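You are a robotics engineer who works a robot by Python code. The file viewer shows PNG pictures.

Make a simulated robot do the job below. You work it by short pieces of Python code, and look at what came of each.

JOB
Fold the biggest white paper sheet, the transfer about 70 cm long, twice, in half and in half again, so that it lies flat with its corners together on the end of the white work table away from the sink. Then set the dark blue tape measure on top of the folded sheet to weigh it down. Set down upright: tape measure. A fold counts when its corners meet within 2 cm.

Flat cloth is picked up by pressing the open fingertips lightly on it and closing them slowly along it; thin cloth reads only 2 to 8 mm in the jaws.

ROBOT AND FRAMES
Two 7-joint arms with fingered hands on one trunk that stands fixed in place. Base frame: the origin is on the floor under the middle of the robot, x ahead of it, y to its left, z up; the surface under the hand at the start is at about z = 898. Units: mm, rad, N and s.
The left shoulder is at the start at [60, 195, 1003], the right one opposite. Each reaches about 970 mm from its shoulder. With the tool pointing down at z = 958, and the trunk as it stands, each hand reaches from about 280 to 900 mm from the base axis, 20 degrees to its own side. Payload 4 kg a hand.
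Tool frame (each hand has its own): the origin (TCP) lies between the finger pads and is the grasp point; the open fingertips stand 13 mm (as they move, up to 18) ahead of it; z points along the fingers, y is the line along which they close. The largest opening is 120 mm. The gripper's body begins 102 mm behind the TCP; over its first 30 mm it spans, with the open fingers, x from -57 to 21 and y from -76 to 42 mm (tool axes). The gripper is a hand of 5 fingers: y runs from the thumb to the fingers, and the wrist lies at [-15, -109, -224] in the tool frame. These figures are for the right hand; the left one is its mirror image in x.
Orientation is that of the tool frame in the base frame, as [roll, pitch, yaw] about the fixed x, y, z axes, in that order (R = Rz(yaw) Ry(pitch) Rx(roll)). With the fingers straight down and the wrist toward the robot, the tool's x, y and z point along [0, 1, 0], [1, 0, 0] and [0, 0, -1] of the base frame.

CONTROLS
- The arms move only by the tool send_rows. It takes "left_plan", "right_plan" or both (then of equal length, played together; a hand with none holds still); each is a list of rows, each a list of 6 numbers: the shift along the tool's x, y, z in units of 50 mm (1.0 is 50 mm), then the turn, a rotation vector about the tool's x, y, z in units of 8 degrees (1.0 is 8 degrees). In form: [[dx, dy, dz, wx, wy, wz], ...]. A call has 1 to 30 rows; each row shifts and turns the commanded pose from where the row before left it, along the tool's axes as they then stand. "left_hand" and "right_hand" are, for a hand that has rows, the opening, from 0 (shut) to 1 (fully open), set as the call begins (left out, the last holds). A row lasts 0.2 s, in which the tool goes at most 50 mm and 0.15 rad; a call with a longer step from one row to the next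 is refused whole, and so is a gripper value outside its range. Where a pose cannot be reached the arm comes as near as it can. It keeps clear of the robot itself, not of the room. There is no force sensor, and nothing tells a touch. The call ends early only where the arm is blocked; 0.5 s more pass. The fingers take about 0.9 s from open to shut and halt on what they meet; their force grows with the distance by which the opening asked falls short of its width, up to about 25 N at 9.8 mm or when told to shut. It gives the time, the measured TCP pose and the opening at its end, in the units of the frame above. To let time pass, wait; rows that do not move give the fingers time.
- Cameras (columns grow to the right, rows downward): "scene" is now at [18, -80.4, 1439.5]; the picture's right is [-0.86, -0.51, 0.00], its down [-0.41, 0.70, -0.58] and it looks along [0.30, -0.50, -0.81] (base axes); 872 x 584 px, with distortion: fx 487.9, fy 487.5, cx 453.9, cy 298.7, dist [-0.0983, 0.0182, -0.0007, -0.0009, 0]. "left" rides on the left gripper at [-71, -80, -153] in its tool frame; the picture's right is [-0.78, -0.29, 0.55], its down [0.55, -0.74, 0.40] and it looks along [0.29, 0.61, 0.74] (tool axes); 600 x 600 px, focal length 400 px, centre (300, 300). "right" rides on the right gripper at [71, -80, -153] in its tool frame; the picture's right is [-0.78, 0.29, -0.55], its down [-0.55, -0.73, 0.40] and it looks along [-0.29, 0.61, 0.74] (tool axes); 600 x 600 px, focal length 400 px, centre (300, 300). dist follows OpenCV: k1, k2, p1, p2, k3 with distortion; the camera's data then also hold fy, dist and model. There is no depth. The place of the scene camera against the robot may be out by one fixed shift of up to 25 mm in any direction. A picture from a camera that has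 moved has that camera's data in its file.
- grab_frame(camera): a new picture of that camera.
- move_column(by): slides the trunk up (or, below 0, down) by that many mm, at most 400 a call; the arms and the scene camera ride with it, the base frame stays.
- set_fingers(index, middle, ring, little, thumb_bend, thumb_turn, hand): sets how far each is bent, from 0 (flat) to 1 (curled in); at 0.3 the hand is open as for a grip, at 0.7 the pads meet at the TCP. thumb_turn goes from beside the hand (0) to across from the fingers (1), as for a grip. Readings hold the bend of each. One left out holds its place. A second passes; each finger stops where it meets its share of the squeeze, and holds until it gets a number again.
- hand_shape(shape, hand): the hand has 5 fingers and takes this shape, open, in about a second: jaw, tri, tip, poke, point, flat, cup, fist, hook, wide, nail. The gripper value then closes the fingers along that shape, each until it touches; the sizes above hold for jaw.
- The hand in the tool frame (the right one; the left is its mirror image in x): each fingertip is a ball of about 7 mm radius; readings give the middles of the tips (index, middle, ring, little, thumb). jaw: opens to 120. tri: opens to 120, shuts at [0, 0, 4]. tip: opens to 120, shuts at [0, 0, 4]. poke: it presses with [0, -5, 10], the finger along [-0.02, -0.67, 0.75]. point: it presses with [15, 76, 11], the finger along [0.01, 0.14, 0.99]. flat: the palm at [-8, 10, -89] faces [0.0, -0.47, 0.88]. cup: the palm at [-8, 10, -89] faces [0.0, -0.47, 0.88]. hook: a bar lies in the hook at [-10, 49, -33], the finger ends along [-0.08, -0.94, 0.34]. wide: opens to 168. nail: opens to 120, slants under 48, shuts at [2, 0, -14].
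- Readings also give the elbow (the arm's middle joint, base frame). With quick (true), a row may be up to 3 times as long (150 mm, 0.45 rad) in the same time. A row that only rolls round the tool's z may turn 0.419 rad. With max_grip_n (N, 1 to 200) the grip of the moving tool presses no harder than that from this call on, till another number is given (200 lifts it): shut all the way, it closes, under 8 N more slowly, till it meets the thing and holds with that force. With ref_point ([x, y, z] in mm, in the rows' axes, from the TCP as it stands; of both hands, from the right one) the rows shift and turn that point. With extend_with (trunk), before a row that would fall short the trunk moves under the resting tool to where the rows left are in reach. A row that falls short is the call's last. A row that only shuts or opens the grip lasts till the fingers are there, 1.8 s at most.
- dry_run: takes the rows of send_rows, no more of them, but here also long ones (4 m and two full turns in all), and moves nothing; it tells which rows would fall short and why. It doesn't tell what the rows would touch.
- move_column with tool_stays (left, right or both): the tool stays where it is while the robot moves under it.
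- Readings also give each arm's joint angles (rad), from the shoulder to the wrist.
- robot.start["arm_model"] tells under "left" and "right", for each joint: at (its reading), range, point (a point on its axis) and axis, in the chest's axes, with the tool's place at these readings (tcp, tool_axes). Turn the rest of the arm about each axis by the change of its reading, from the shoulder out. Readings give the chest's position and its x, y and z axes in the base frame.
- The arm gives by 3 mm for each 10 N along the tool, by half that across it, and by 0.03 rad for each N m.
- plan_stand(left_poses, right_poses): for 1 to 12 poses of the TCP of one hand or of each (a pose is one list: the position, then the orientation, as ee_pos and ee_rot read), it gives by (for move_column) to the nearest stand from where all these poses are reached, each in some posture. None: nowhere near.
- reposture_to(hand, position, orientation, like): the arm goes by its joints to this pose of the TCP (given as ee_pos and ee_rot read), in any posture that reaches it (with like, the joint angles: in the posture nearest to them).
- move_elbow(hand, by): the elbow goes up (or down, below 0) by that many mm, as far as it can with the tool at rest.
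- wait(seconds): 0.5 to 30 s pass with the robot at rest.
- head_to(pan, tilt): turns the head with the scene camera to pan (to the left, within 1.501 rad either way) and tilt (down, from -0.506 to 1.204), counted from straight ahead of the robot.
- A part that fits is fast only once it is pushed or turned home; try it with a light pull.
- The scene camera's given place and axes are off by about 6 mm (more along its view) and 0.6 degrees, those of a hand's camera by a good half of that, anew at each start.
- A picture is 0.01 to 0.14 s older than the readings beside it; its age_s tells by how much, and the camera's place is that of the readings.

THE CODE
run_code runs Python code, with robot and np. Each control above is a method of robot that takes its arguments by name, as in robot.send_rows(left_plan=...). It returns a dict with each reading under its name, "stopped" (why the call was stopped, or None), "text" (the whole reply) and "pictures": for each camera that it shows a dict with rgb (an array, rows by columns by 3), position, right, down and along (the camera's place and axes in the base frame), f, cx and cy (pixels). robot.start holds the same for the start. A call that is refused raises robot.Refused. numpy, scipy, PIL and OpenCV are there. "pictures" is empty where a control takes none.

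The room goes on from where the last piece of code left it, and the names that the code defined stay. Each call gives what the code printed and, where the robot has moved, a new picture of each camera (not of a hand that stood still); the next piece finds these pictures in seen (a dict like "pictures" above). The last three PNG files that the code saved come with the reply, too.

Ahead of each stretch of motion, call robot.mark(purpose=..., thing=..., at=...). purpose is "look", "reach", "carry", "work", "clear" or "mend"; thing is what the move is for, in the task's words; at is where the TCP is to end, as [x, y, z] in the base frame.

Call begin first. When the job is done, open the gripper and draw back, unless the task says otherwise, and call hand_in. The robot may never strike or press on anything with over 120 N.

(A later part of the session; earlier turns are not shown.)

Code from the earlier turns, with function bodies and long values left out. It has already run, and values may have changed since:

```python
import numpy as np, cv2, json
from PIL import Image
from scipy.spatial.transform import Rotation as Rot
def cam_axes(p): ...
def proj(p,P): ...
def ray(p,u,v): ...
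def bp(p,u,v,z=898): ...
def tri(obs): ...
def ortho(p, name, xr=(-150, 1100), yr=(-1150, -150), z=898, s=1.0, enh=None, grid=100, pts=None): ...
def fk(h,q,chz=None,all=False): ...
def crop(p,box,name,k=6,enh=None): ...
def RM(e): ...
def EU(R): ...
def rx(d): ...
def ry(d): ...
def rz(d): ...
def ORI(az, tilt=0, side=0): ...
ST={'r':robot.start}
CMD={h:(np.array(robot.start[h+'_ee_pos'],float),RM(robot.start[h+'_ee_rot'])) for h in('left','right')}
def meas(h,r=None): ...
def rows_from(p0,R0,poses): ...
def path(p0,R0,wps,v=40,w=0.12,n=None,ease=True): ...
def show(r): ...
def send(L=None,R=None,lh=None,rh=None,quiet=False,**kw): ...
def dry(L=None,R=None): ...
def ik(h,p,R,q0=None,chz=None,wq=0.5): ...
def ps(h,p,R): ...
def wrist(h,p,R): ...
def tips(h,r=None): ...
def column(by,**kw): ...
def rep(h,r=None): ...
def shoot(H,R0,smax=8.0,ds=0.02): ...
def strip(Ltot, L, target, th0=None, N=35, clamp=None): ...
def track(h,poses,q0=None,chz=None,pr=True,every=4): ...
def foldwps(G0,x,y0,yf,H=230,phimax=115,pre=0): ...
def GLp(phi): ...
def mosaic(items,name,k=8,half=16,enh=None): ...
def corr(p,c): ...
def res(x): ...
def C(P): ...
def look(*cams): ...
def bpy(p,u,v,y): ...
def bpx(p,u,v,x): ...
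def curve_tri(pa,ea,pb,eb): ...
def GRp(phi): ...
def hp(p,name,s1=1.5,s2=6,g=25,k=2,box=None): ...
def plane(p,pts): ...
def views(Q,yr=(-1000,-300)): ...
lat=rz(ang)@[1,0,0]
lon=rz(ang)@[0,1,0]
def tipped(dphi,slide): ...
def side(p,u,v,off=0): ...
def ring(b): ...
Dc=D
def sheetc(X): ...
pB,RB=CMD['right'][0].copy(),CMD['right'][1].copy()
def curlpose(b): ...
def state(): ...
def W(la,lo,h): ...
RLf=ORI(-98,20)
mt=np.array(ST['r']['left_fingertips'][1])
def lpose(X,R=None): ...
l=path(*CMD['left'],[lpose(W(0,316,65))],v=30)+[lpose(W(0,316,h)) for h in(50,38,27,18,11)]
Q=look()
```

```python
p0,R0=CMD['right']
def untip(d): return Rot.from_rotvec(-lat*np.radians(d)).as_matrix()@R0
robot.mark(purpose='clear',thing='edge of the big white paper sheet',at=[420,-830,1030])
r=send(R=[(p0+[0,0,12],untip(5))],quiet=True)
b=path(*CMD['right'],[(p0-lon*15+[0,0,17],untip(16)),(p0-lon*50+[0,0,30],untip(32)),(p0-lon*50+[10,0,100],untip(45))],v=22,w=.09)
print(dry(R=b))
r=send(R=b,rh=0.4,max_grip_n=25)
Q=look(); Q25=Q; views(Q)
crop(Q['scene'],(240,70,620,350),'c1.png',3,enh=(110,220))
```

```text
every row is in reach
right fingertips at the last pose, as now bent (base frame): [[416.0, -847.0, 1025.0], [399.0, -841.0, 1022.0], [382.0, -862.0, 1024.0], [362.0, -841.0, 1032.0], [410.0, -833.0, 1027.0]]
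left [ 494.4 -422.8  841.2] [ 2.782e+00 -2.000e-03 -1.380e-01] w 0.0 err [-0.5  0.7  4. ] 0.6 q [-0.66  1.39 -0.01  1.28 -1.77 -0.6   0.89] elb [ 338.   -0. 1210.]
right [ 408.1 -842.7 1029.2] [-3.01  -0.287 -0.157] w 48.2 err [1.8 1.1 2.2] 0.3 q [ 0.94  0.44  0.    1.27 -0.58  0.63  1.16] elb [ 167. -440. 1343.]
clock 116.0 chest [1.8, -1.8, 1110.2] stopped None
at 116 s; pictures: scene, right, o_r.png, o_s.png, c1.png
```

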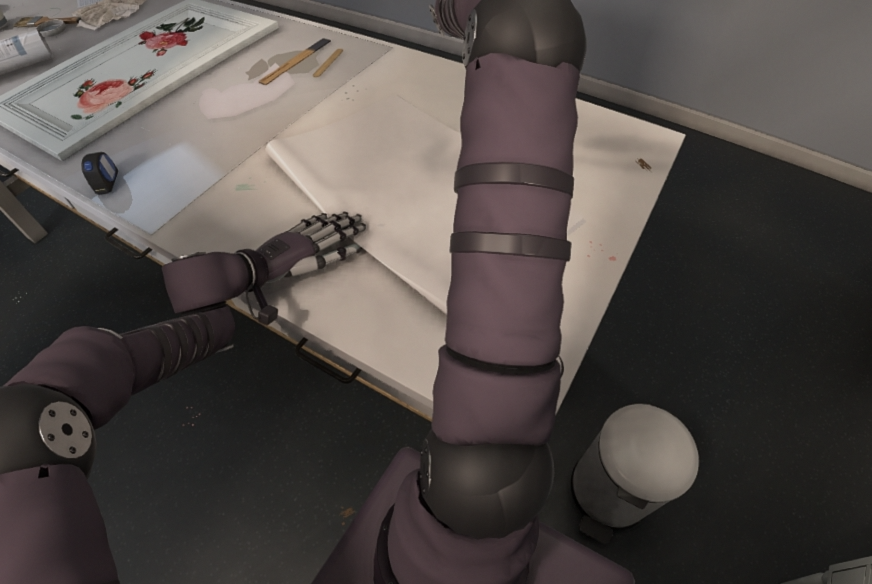

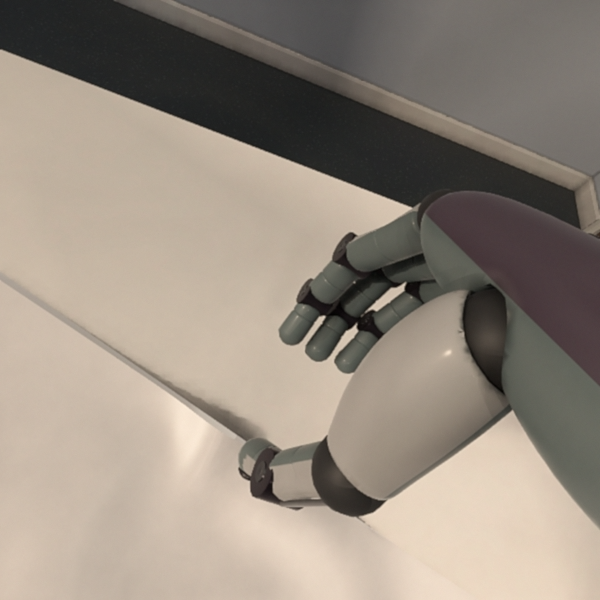

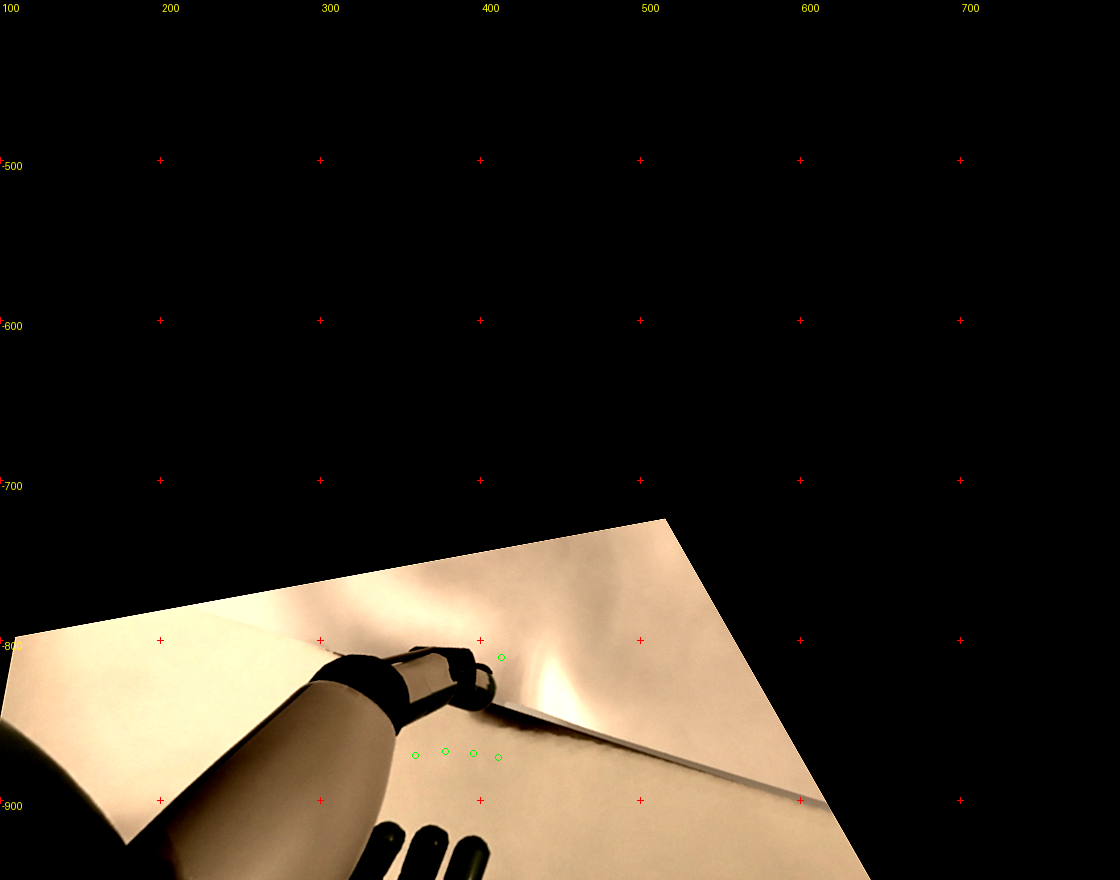

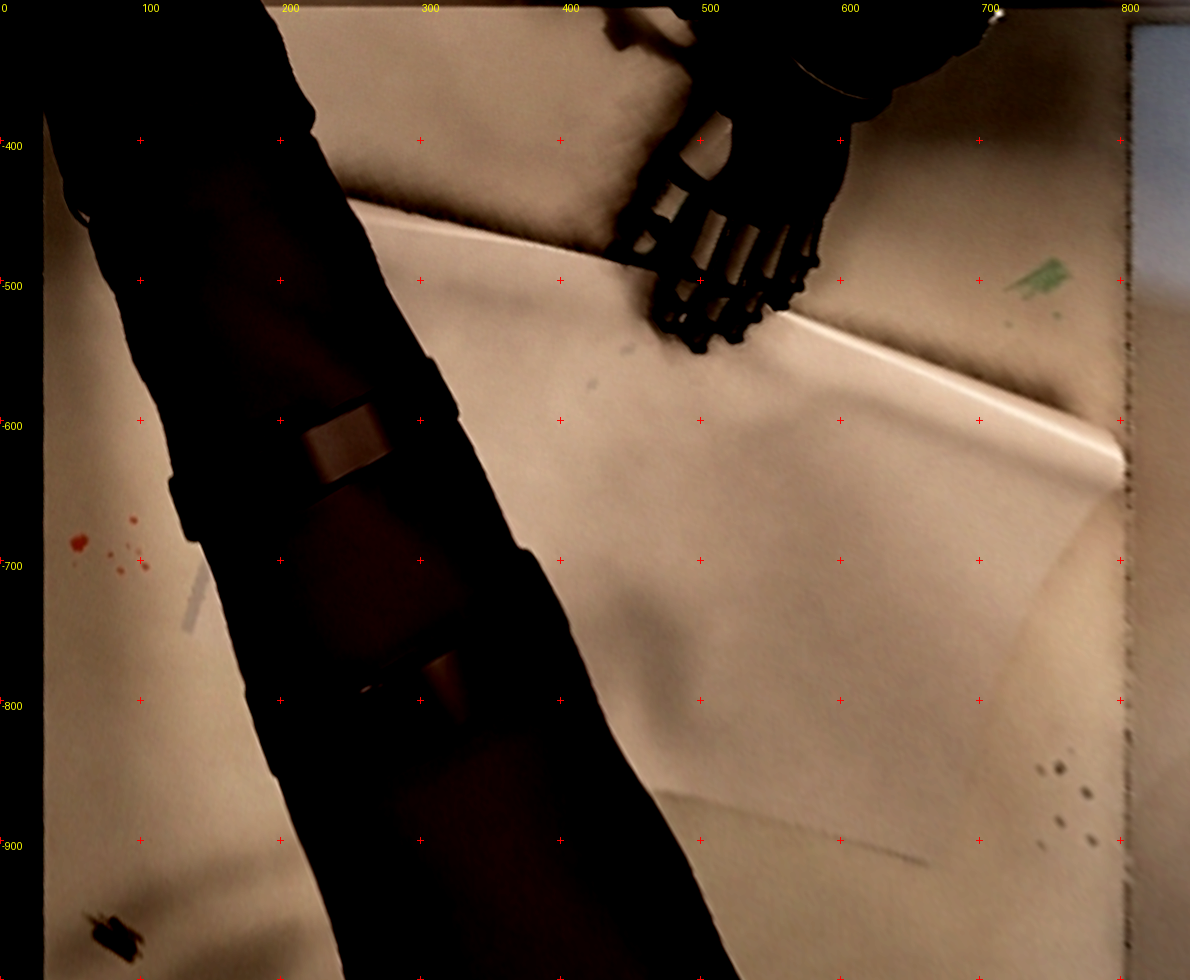

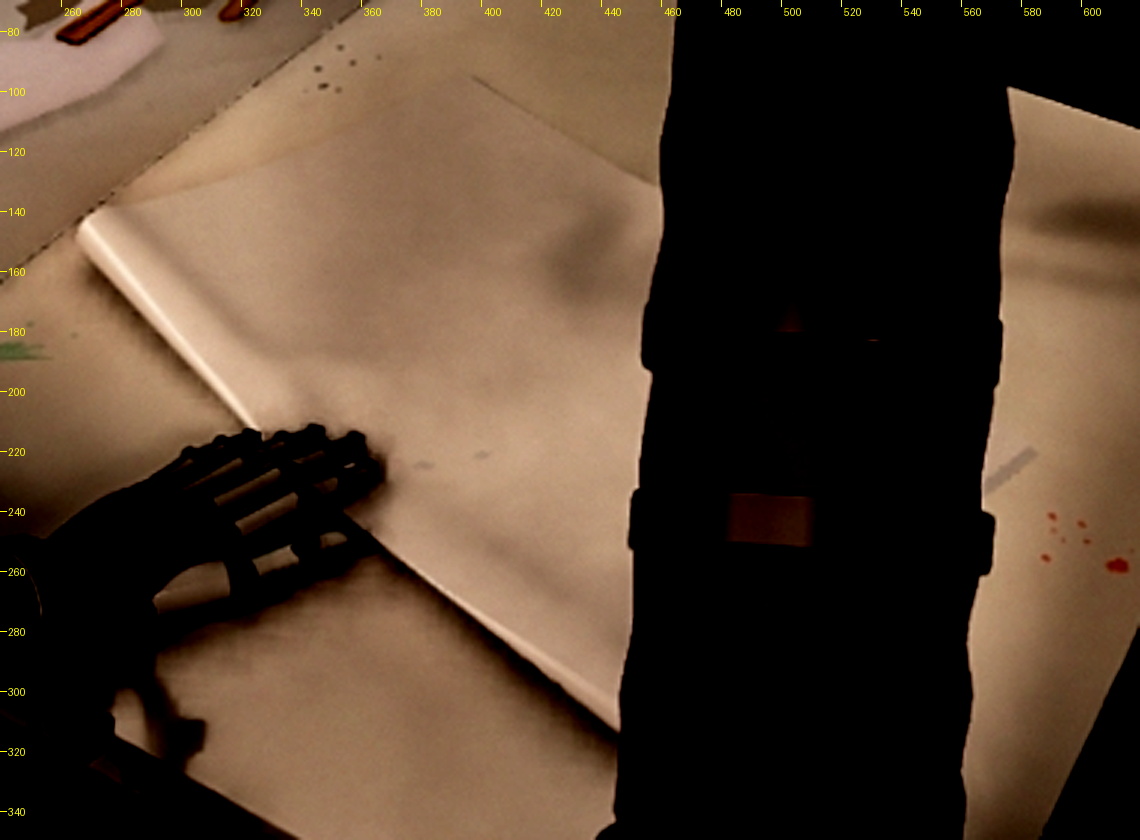

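```python
def G2(phi,az=-20): return ry(phi)@ORI(az,90)
for yy,az in[(-500,0),(-540,0),(-540,-20),(-580,-20),(-540,-35)]:
    pg=np.array([3,yy,893.]); pre=pg+[-75,0,8]
    a=path(*CMD['right'],[((280,yy-70,990),ORI(-50,0)),((40,yy-30,1040),G2(60,az)),(pre,G2(22,az)),(pg,G2(20,az))],v=48,w=.14)
    b=path(pg,G2(20,az),[((30,yy,985),G2(45,az)),((130,yy,1100),G2(75,az)),((270,yy,1140),G2(100,az)),((430,yy,1070),G2(125,az)),((510,yy,940),G2(135,az))],v=48,w=.14)
    print(yy,az,dry(R=a[1::2]+[a[-1]]+b[1::2])[:300])
    o=track('right',a+b,pr=False); i=len(a)-1
    print('   grip q',o[i][0].round(2),'elb',o[i][2][3].round(),'wr',o[i][2][5].round(),'maxerr',max(x[1] for x in o).round(1),'end q',o[-1][0].round(2))
```

```text
-500 0 every row is in reach
right fingertips at the last pose, as now bent (base frame): [[522.0, -494.0, 939.0], [523.0, -511.0, 940.0], [527.0, -527.0, 942.0], [540.0, -542.0, 952.0], [477.0, -500.0, 984.0]]
   grip q [-0.07 -1.43 -2.15  1.86 -2.81 -1.56  0.58] elb [-289. -256. 1119.] wr [-244. -515.  867.] maxerr 141.9 end q [ 2.22 -0.66  1.41  2.17 -2.44 -0.51  1.88]
-540 0 every row is in reach
right fingertips at the last pose, as now bent (base frame): [[522.0, -533.0, 939.0], [523.0, -550.0, 940.0], [527.0, -566.0, 942.0], [540.0, -581.0, 952.0], [477.0, -539.0, 984.0]]
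   grip q [-0.15 -1.44 -2.11  1.76 -2.76 -1.57  0.63] elb [-283. -284. 1107.] wr [-244. -555.  867.] maxerr 159.1 end q [ 2.22 -0.46  1.38  2.15 -2.62 -0.43  1.91]
-540 -20 every row is in reach
right fingertips at the last pose, as now bent (base frame): [[521.0, -536.0, 938.0], [526.0, -551.0, 943.0], [533.0, -565.0, 949.0], [549.0, -573.0, 962.0], [478.0, -541.0, 984.0]]
   grip q [ 0.01 -1.44 -2.17  1.99 -2.61 -1.37  0.3 ] elb [-293. -229. 1126.] wr [-237. -477.  865.] maxerr 133.6 end q [ 2.22 -0.78  1.43  2.24 -2.25 -0.33  1.48]
-580 -20 every row is in reach
right fingertips at the last pose, as now bent (base frame): [[521.0, -575.0, 939.0], [526.0, -591.0, 943.0], [533.0, -605.0, 949.0], [549.0, -613.0, 962.0], [478.0, -581.0, 984.0]]
   grip q [ 2.22  0.79 -0.04  2.06 -1.93 -1.98 -0.2 ] elb [-110. -476. 1243.] wr [-222. -519.  895.] maxerr 152.7 end q [ 2.22 -0.56  1.4   2.25 -2.3  -0.22  1.37]
-540 -35 right hand would fall short: row 20, 21 (row 20: joint 1 at its end (1 is at the shoulder); short by 38.0 mm and 0.087 rad; another posture of the arm reaches the last pose; with extend_with the robot looks for a place from which the rows are in reach)
right fingertips at the last pose, as now bent 
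   grip q [ 0.09 -1.44 -2.23  2.16 -2.45 -1.28 -0.01] elb [-294. -200. 1134.] wr [-214. -424.  857.] maxerr 112.6 end q [ 2.22 -0.98  1.5   2.29 -1.92 -0.25  1.12]
at 116 s; pictures: scene
```

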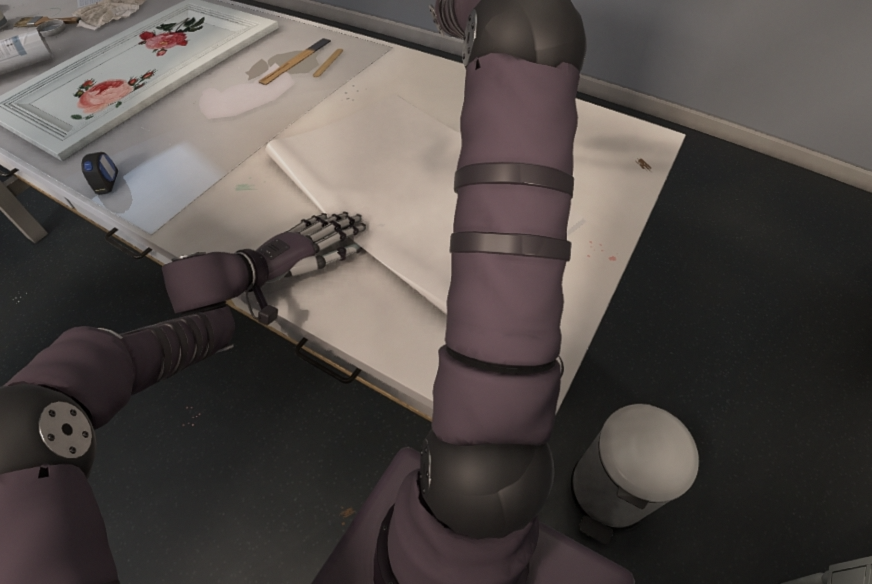

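```python
Rd=ORI(-70,0.6); pd=W(20,105,0)
robot.mark(purpose='reach',thing='folded white paper sheet',at=[float(pd[0]),float(pd[1]),909])
r=send(R=path(*CMD['right'],[((pd[0],pd[1],920),Rd)],v=30),rh=1.0,quiet=True); rep('right')
e0=meas('right')[0][2]-CMD['right'][0][2]; zc=910.5-e0
r=send(R=[((pd[0],pd[1],zc+2),Rd),((pd[0],pd[1],zc-2),Rd)],quiet=True); rep('right')
robot.mark(purpose='work',thing='first fold of the big white paper sheet',at=[float(x) for x in lpose(W(-215,322,4.5))[0]])
RL2=ORI(-104,20)
def hop(a,b,R,hz=42):
    return [lpose(W(a[0],a[1],28),R),lpose(W((a[0]+b[0])/2,b[1],hz+6),R),lpose(W(b[0],b[1],hz),R)]+[lpose(W(b[0],b[1],h),R) for h in(28,16,8,4)]
l=path(*CMD['left'],[lpose(W(-15,318,35)),lpose(W(-125,322,45),RL2)],v=35)+[lpose(W(-125,322,h),RL2) for h in(30,17,8,4)]
l2=path(*l[-1],[lpose(W(-135,322,40),RL2),lpose(W(-230,322,45),RL2)],v=35)+[lpose(W(-230,322,h),RL2) for h in(30,17,8,4)]
print(dry(L=l+l2))
r=send(L=l,quiet=True); rep('left')
Q=look(); Q26=Q; views(Q)
```

```text
right [ 444.  -745.9  922.3] err [ 2.2 -1.   2.3] w 112.3 tipz [917.7 917.3 922.3 940.3 920.8] tool [[5.8, 67.2, 4.8], [-10.9, 67.2, 5.1], [-0.2, -67.1, 1.3]]
right [ 443.8 -743.6  910.4] err [2.  1.3 4.2] w 112.3 tipz [906.  905.6 910.6 928.6 908.7] tool [[5.8, 67.2, 4.8], [-10.9, 67.2, 5.1], [-0.2, -67.1, 1.3]]
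every row is in reach
left fingertips at the last pose, as now bent (base frame): [[254.0, -441.0, 904.0], [273.0, -459.0, 902.0], [297.0, -454.0, 903.0], [327.0, -432.0, 909.0], [232.0, -386.0, 915.0]]
left [ 389.5 -378.7  840.7] err [-0.7  0.7  4. ] w 0.0 tipz [905.9 905.4 904.  910.4 916.6] tool [[-11.9, 117.0, -26.5], [10.4, 129.1, -21.6], [-47.7, 75.4, -53.1]]
at 123 s; pictures: scene, right, left, o_r.png, o_s.png, c1.png
```

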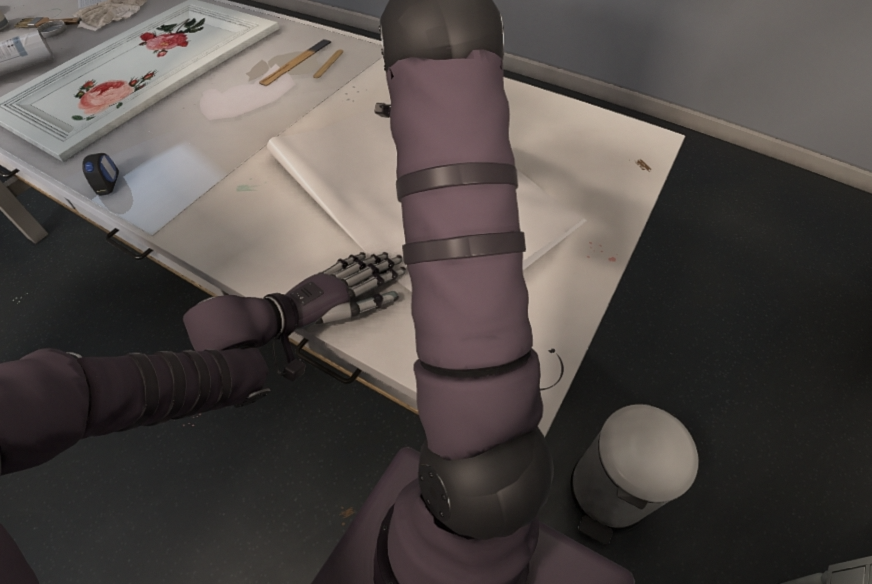

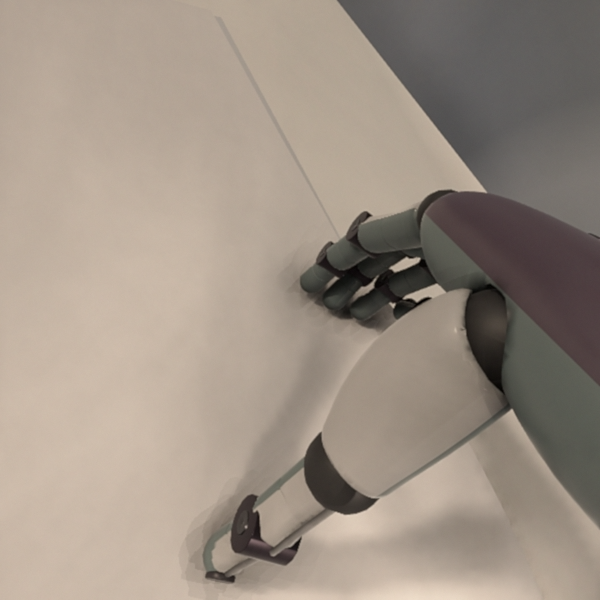

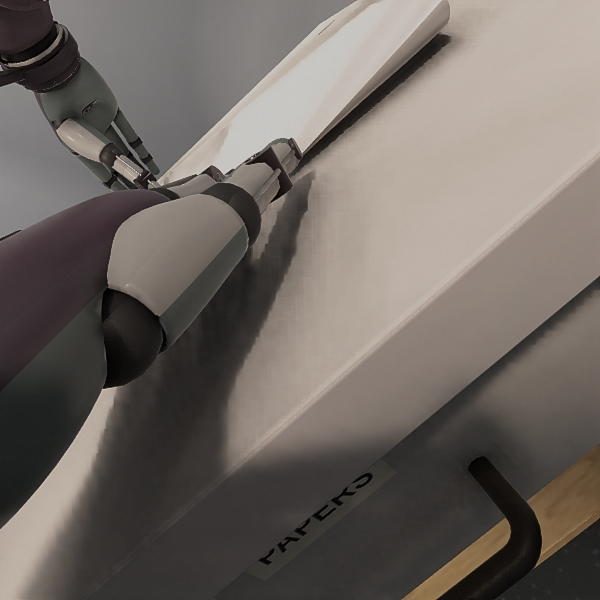

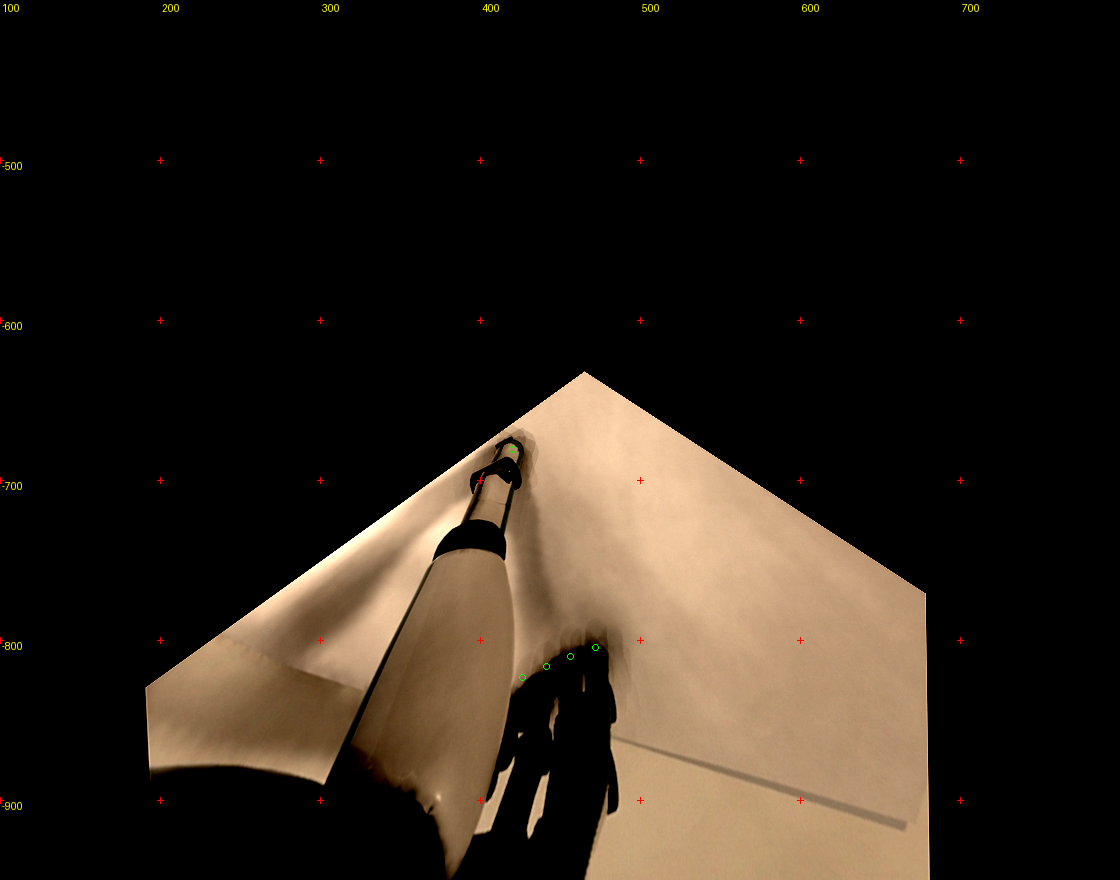

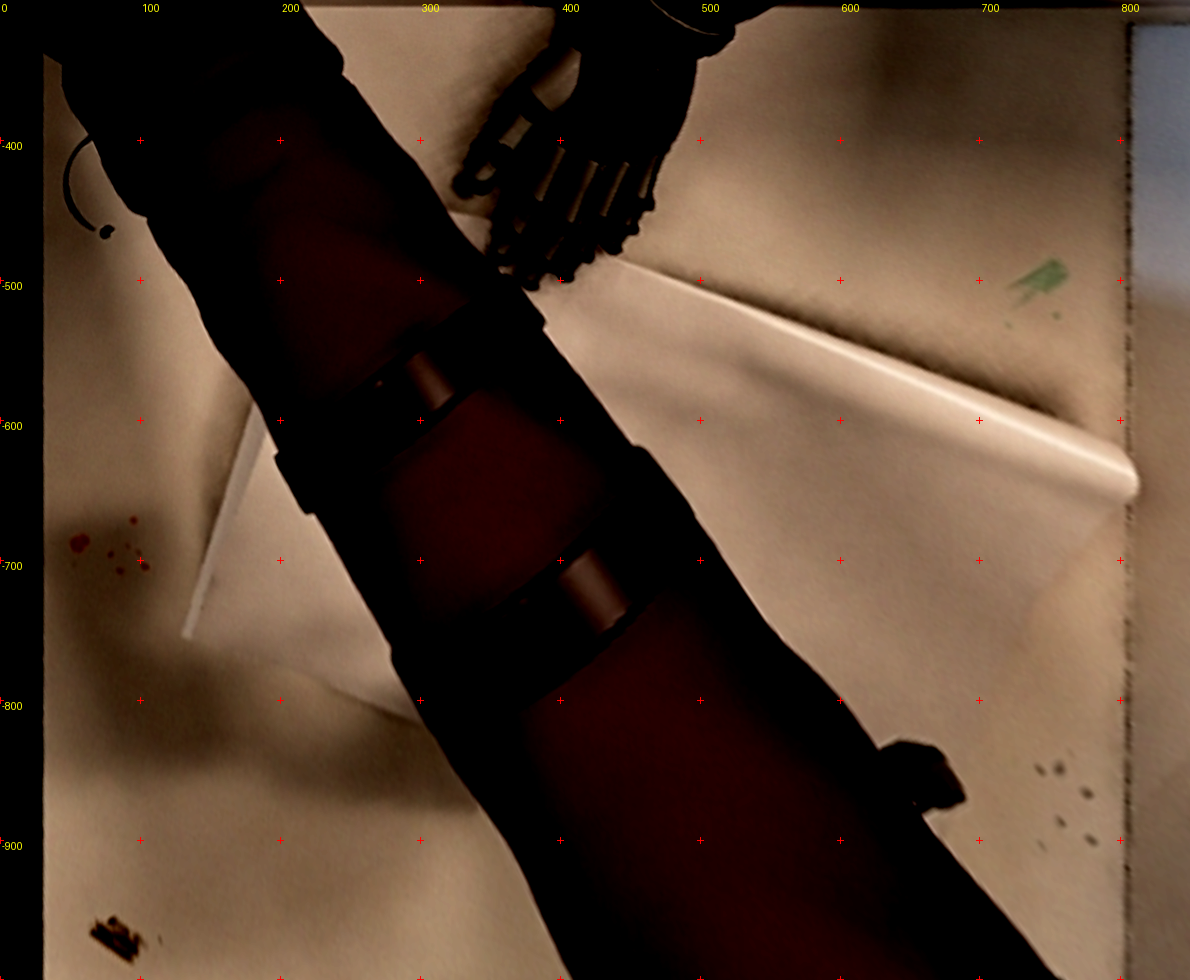

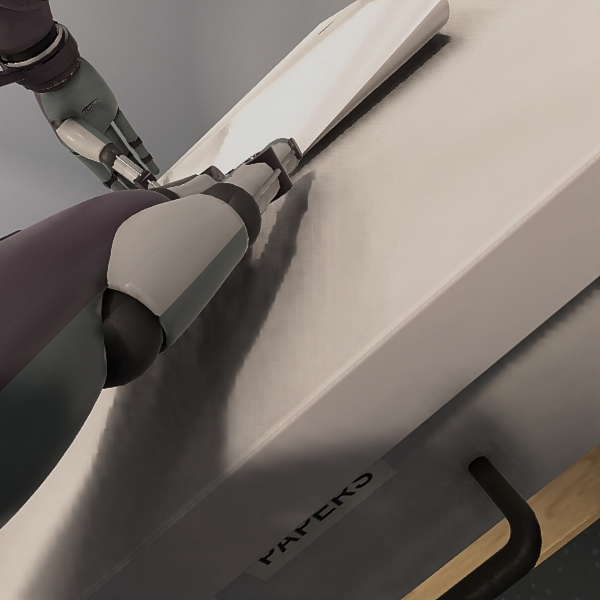

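```python
l2=path(*CMD['left'],[lpose(W(-135,324,36),RL2),lpose(W(-232,330,42),RL2)],v=35)+[lpose(W(-232,330,h),RL2) for h in(28,16,7,3)]
r=send(L=l2,quiet=True); rep('left')
r=send(L=path(*CMD['left'],[lpose(W(-222,335,45),RL2),lpose(W(-140,400,90),ORI(-100,12))],v=35),quiet=True)
Q=look(); Q27=Q; views(Q)
```

```text
left [ 291.3 -336.5  839.6] err [-0.   1.3  3.9] w 114.1 tipz [905.2 904.3 906.  909.6 915.7] tool [[-11.9, 117.0, -26.5], [9.9, 129.8, -20.8], [-47.7, 75.4, -53.1]]
at 131 s; pictures: scene, left, o_r.png, o_s.png, c1.png
```

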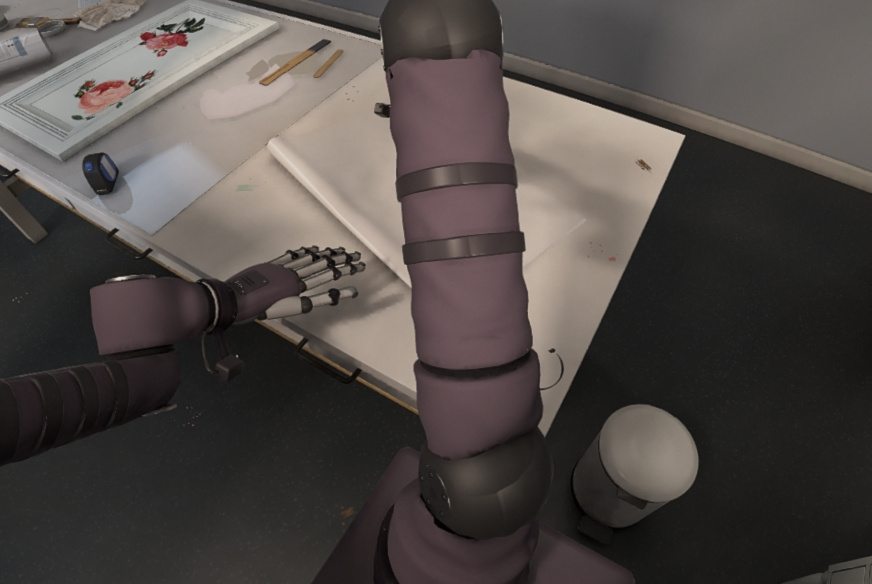

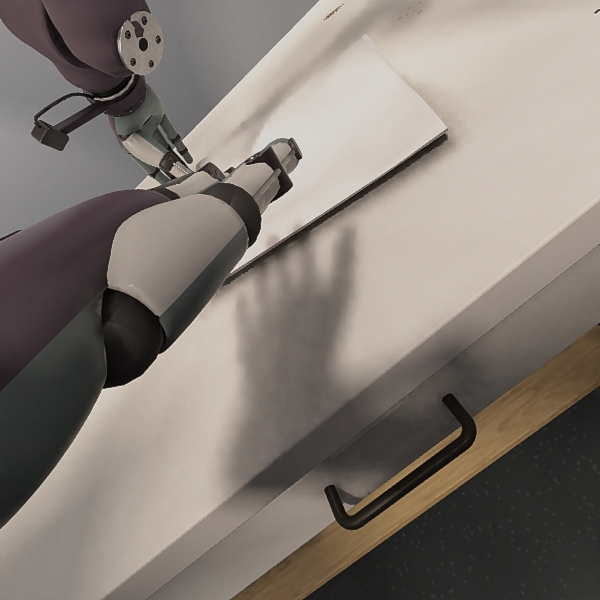

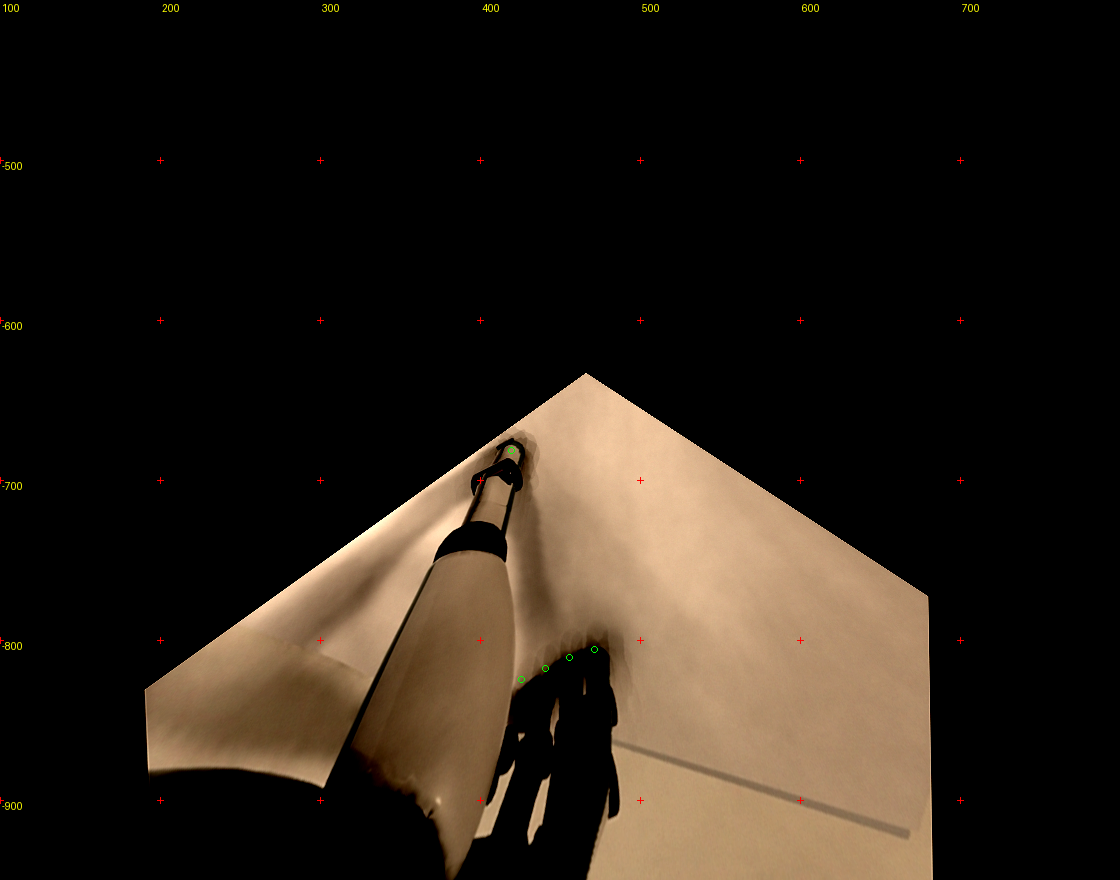

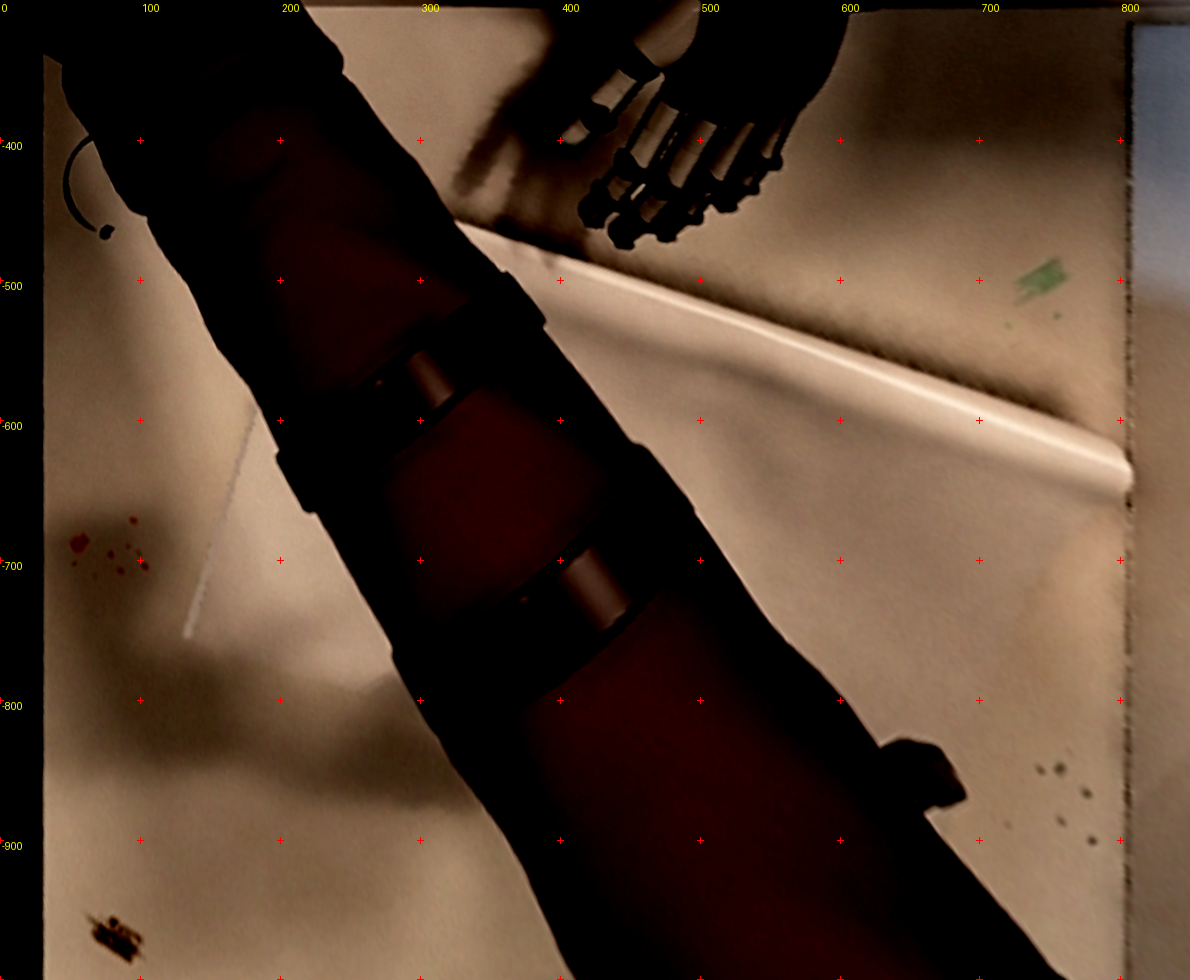

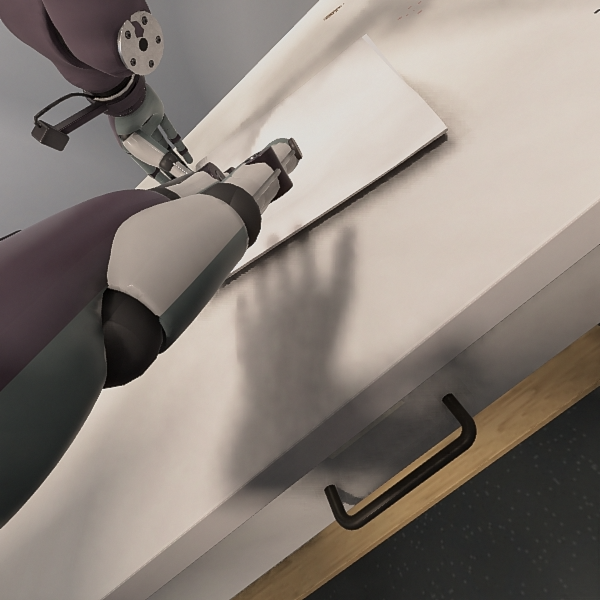

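```python
p0=CMD['right'][0].copy(); z=p0[2]-0.7
pT=np.array([271,-602,z]); RT=ORI(-52.5,1.6); Rs=ORI(-70,1.6)
dr=[((p0[0],p0[1],z),Rs)]+path(np.array([p0[0],p0[1],z]),Rs,[(pT,RT)],v=14)
print(len(dr),dry(R=dr))
robot.mark(purpose='carry',thing='folded white paper sheet',at=[271,-602,909])
r=send(R=dr[:6],quiet=True); rep('right')
Q=look(); Q28=Q; views(Q)
```

```text
18 every row is in reach
right fingertips at the last pose, as now bent (base frame): [[318.0, -651.0, 906.0], [305.0, -662.0, 906.0], [292.0, -672.0, 911.0], [280.0, -682.0, 929.0], [232.0, -549.0, 906.0]]
right [ 394.9 -706.1  910.5] err [ 1.7 -1.8  5. ] w 112.7 tipz [907.6 908.  912.3 930.4 906.8] tool [[5.8, 67.2, 4.8], [-11.8, 68.6, 4.4], [0.2, -65.9, 1.9]]
at 135 s; pictures: scene, right, o_r.png, o_s.png, c1.png
```

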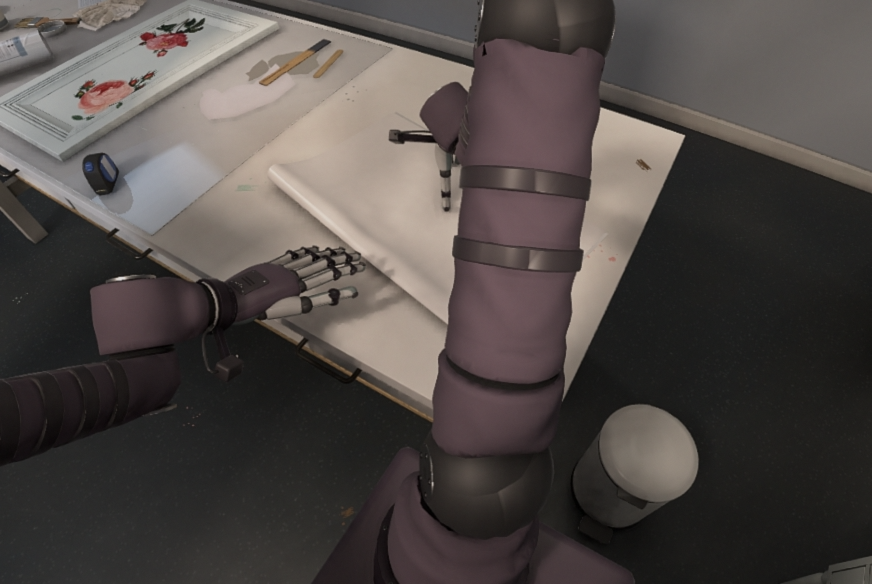

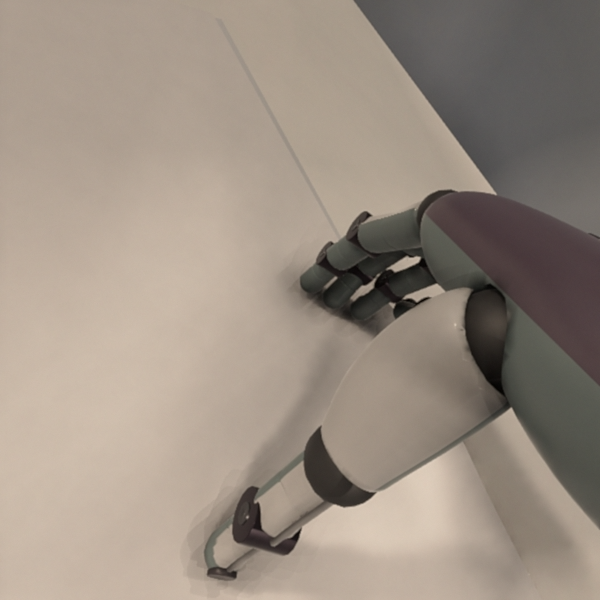

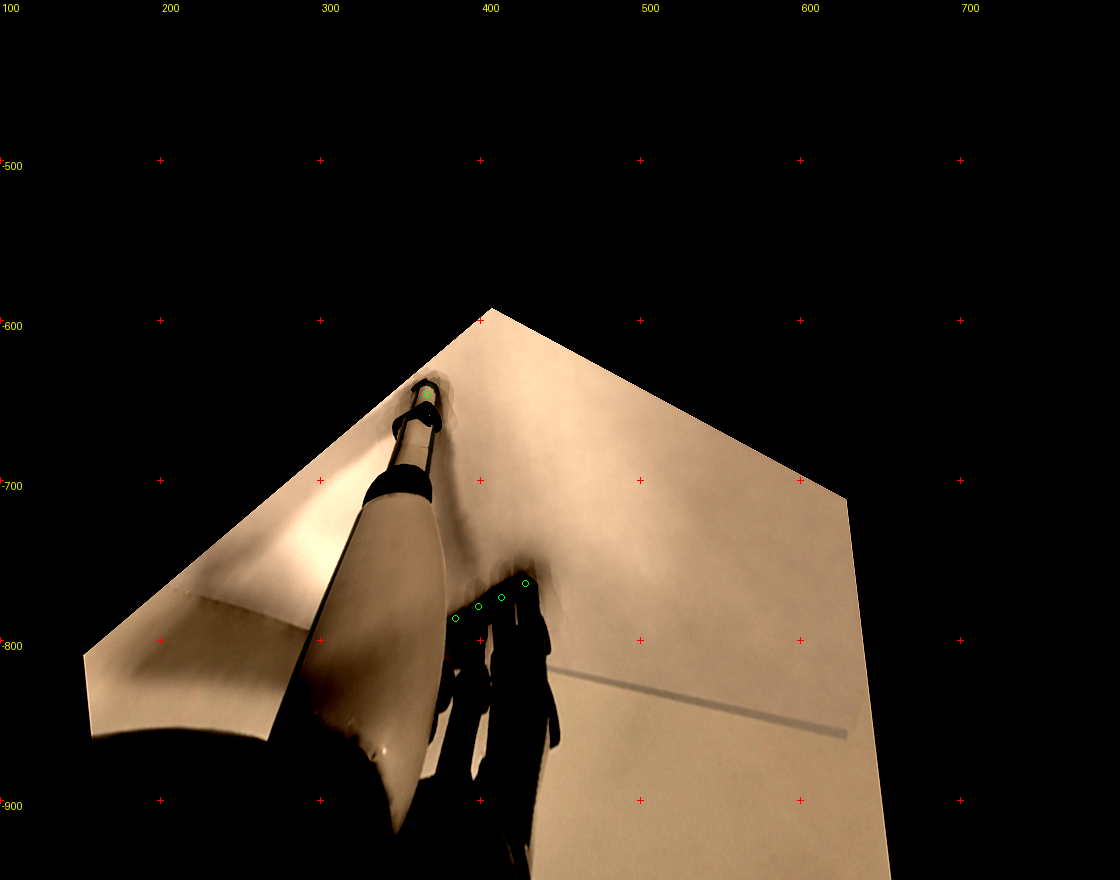

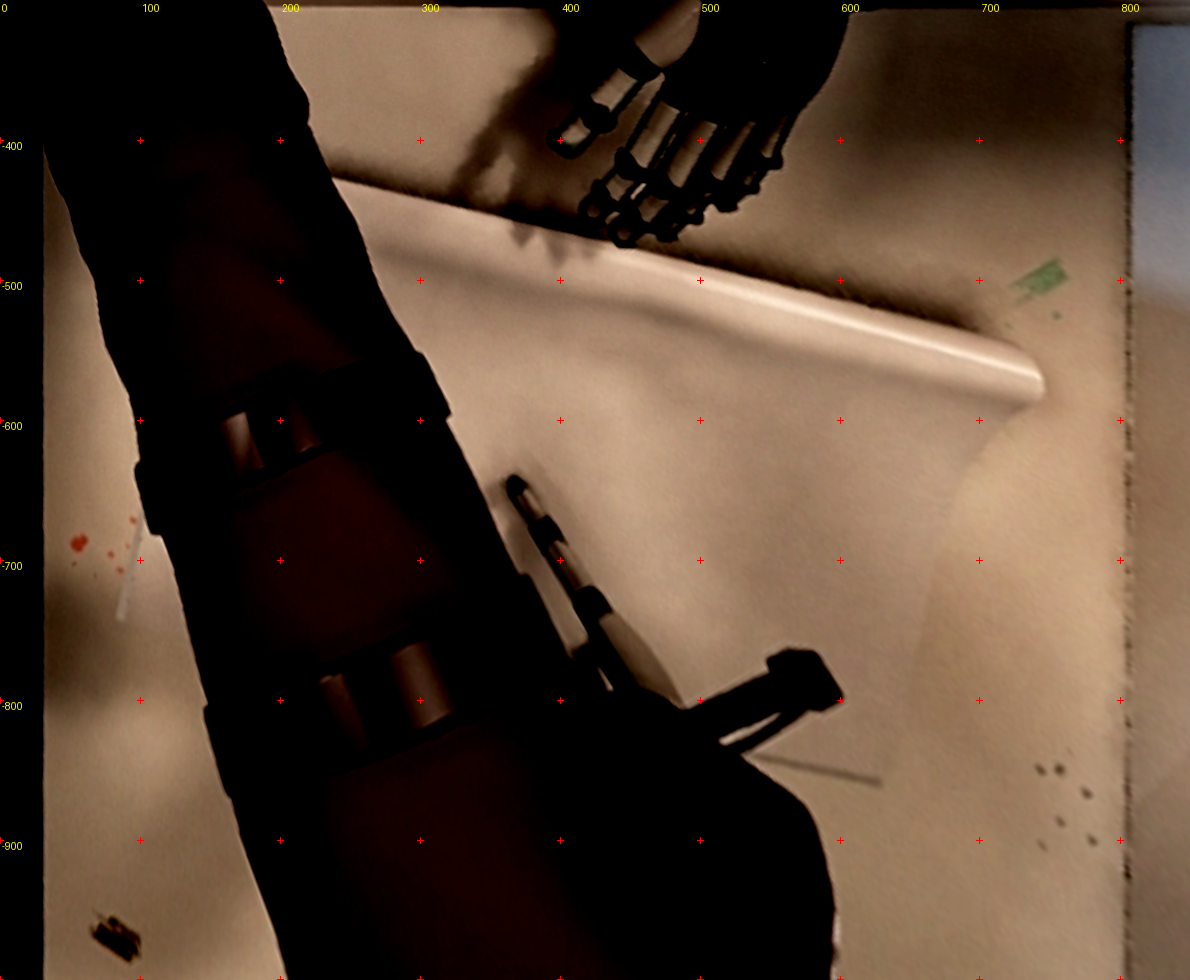

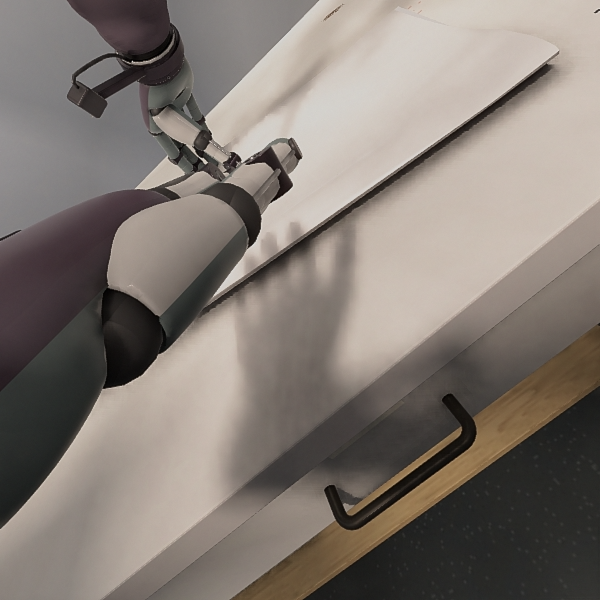

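```python
r=send(R=dr[6:]); rep('right')
Q=look(); Q29=Q
ortho(Q['right'],'o_r.png',xr=(-100,650),yr=(-850,-300),enh=(90,220),s=1.6,pts=tips('right'))
ortho(Q['scene'],'o_s.png',xr=(-100,750),yr=(-900,-250),enh=(90,220),s=1.4)
Image.fromarray(Q['left']['rgb']).save('c1.png')
```

```text
left [ 393.6 -289.8  943.2] [ 2.934  0.004 -0.176] w 114.1 err [-0.5  2.4  3.9] 0.3 q [-0.58  0.83  0.11  1.98 -1.88 -0.41  0.88] elb [ 295.  118. 1366.]
right [ 271.3 -601.3  910.7] [ 3.115e+00 -3.000e-03  6.520e-01] w 110.7 err [0.3 0.7 5.2] 0.2 q [ 2.26  1.72  1.92  2.48 -2.31  1.56  0.91] elb [-133. -456.  974.]
clock 141.2 chest [0.6, -0.6, 1111.7] stopped None
right [ 271.3 -601.3  910.7] err [0.3 0.7 5.2] w 110.7 tipz [907.7 907.4 912.3 930.4 906.7] tool [[5.8, 67.2, 4.8], [-11.0, 66.6, 5.0], [0.1, -63.1, 2.3]]
at 142 s; pictures: scene, right, o_r.png, o_s.png, c1.png
```

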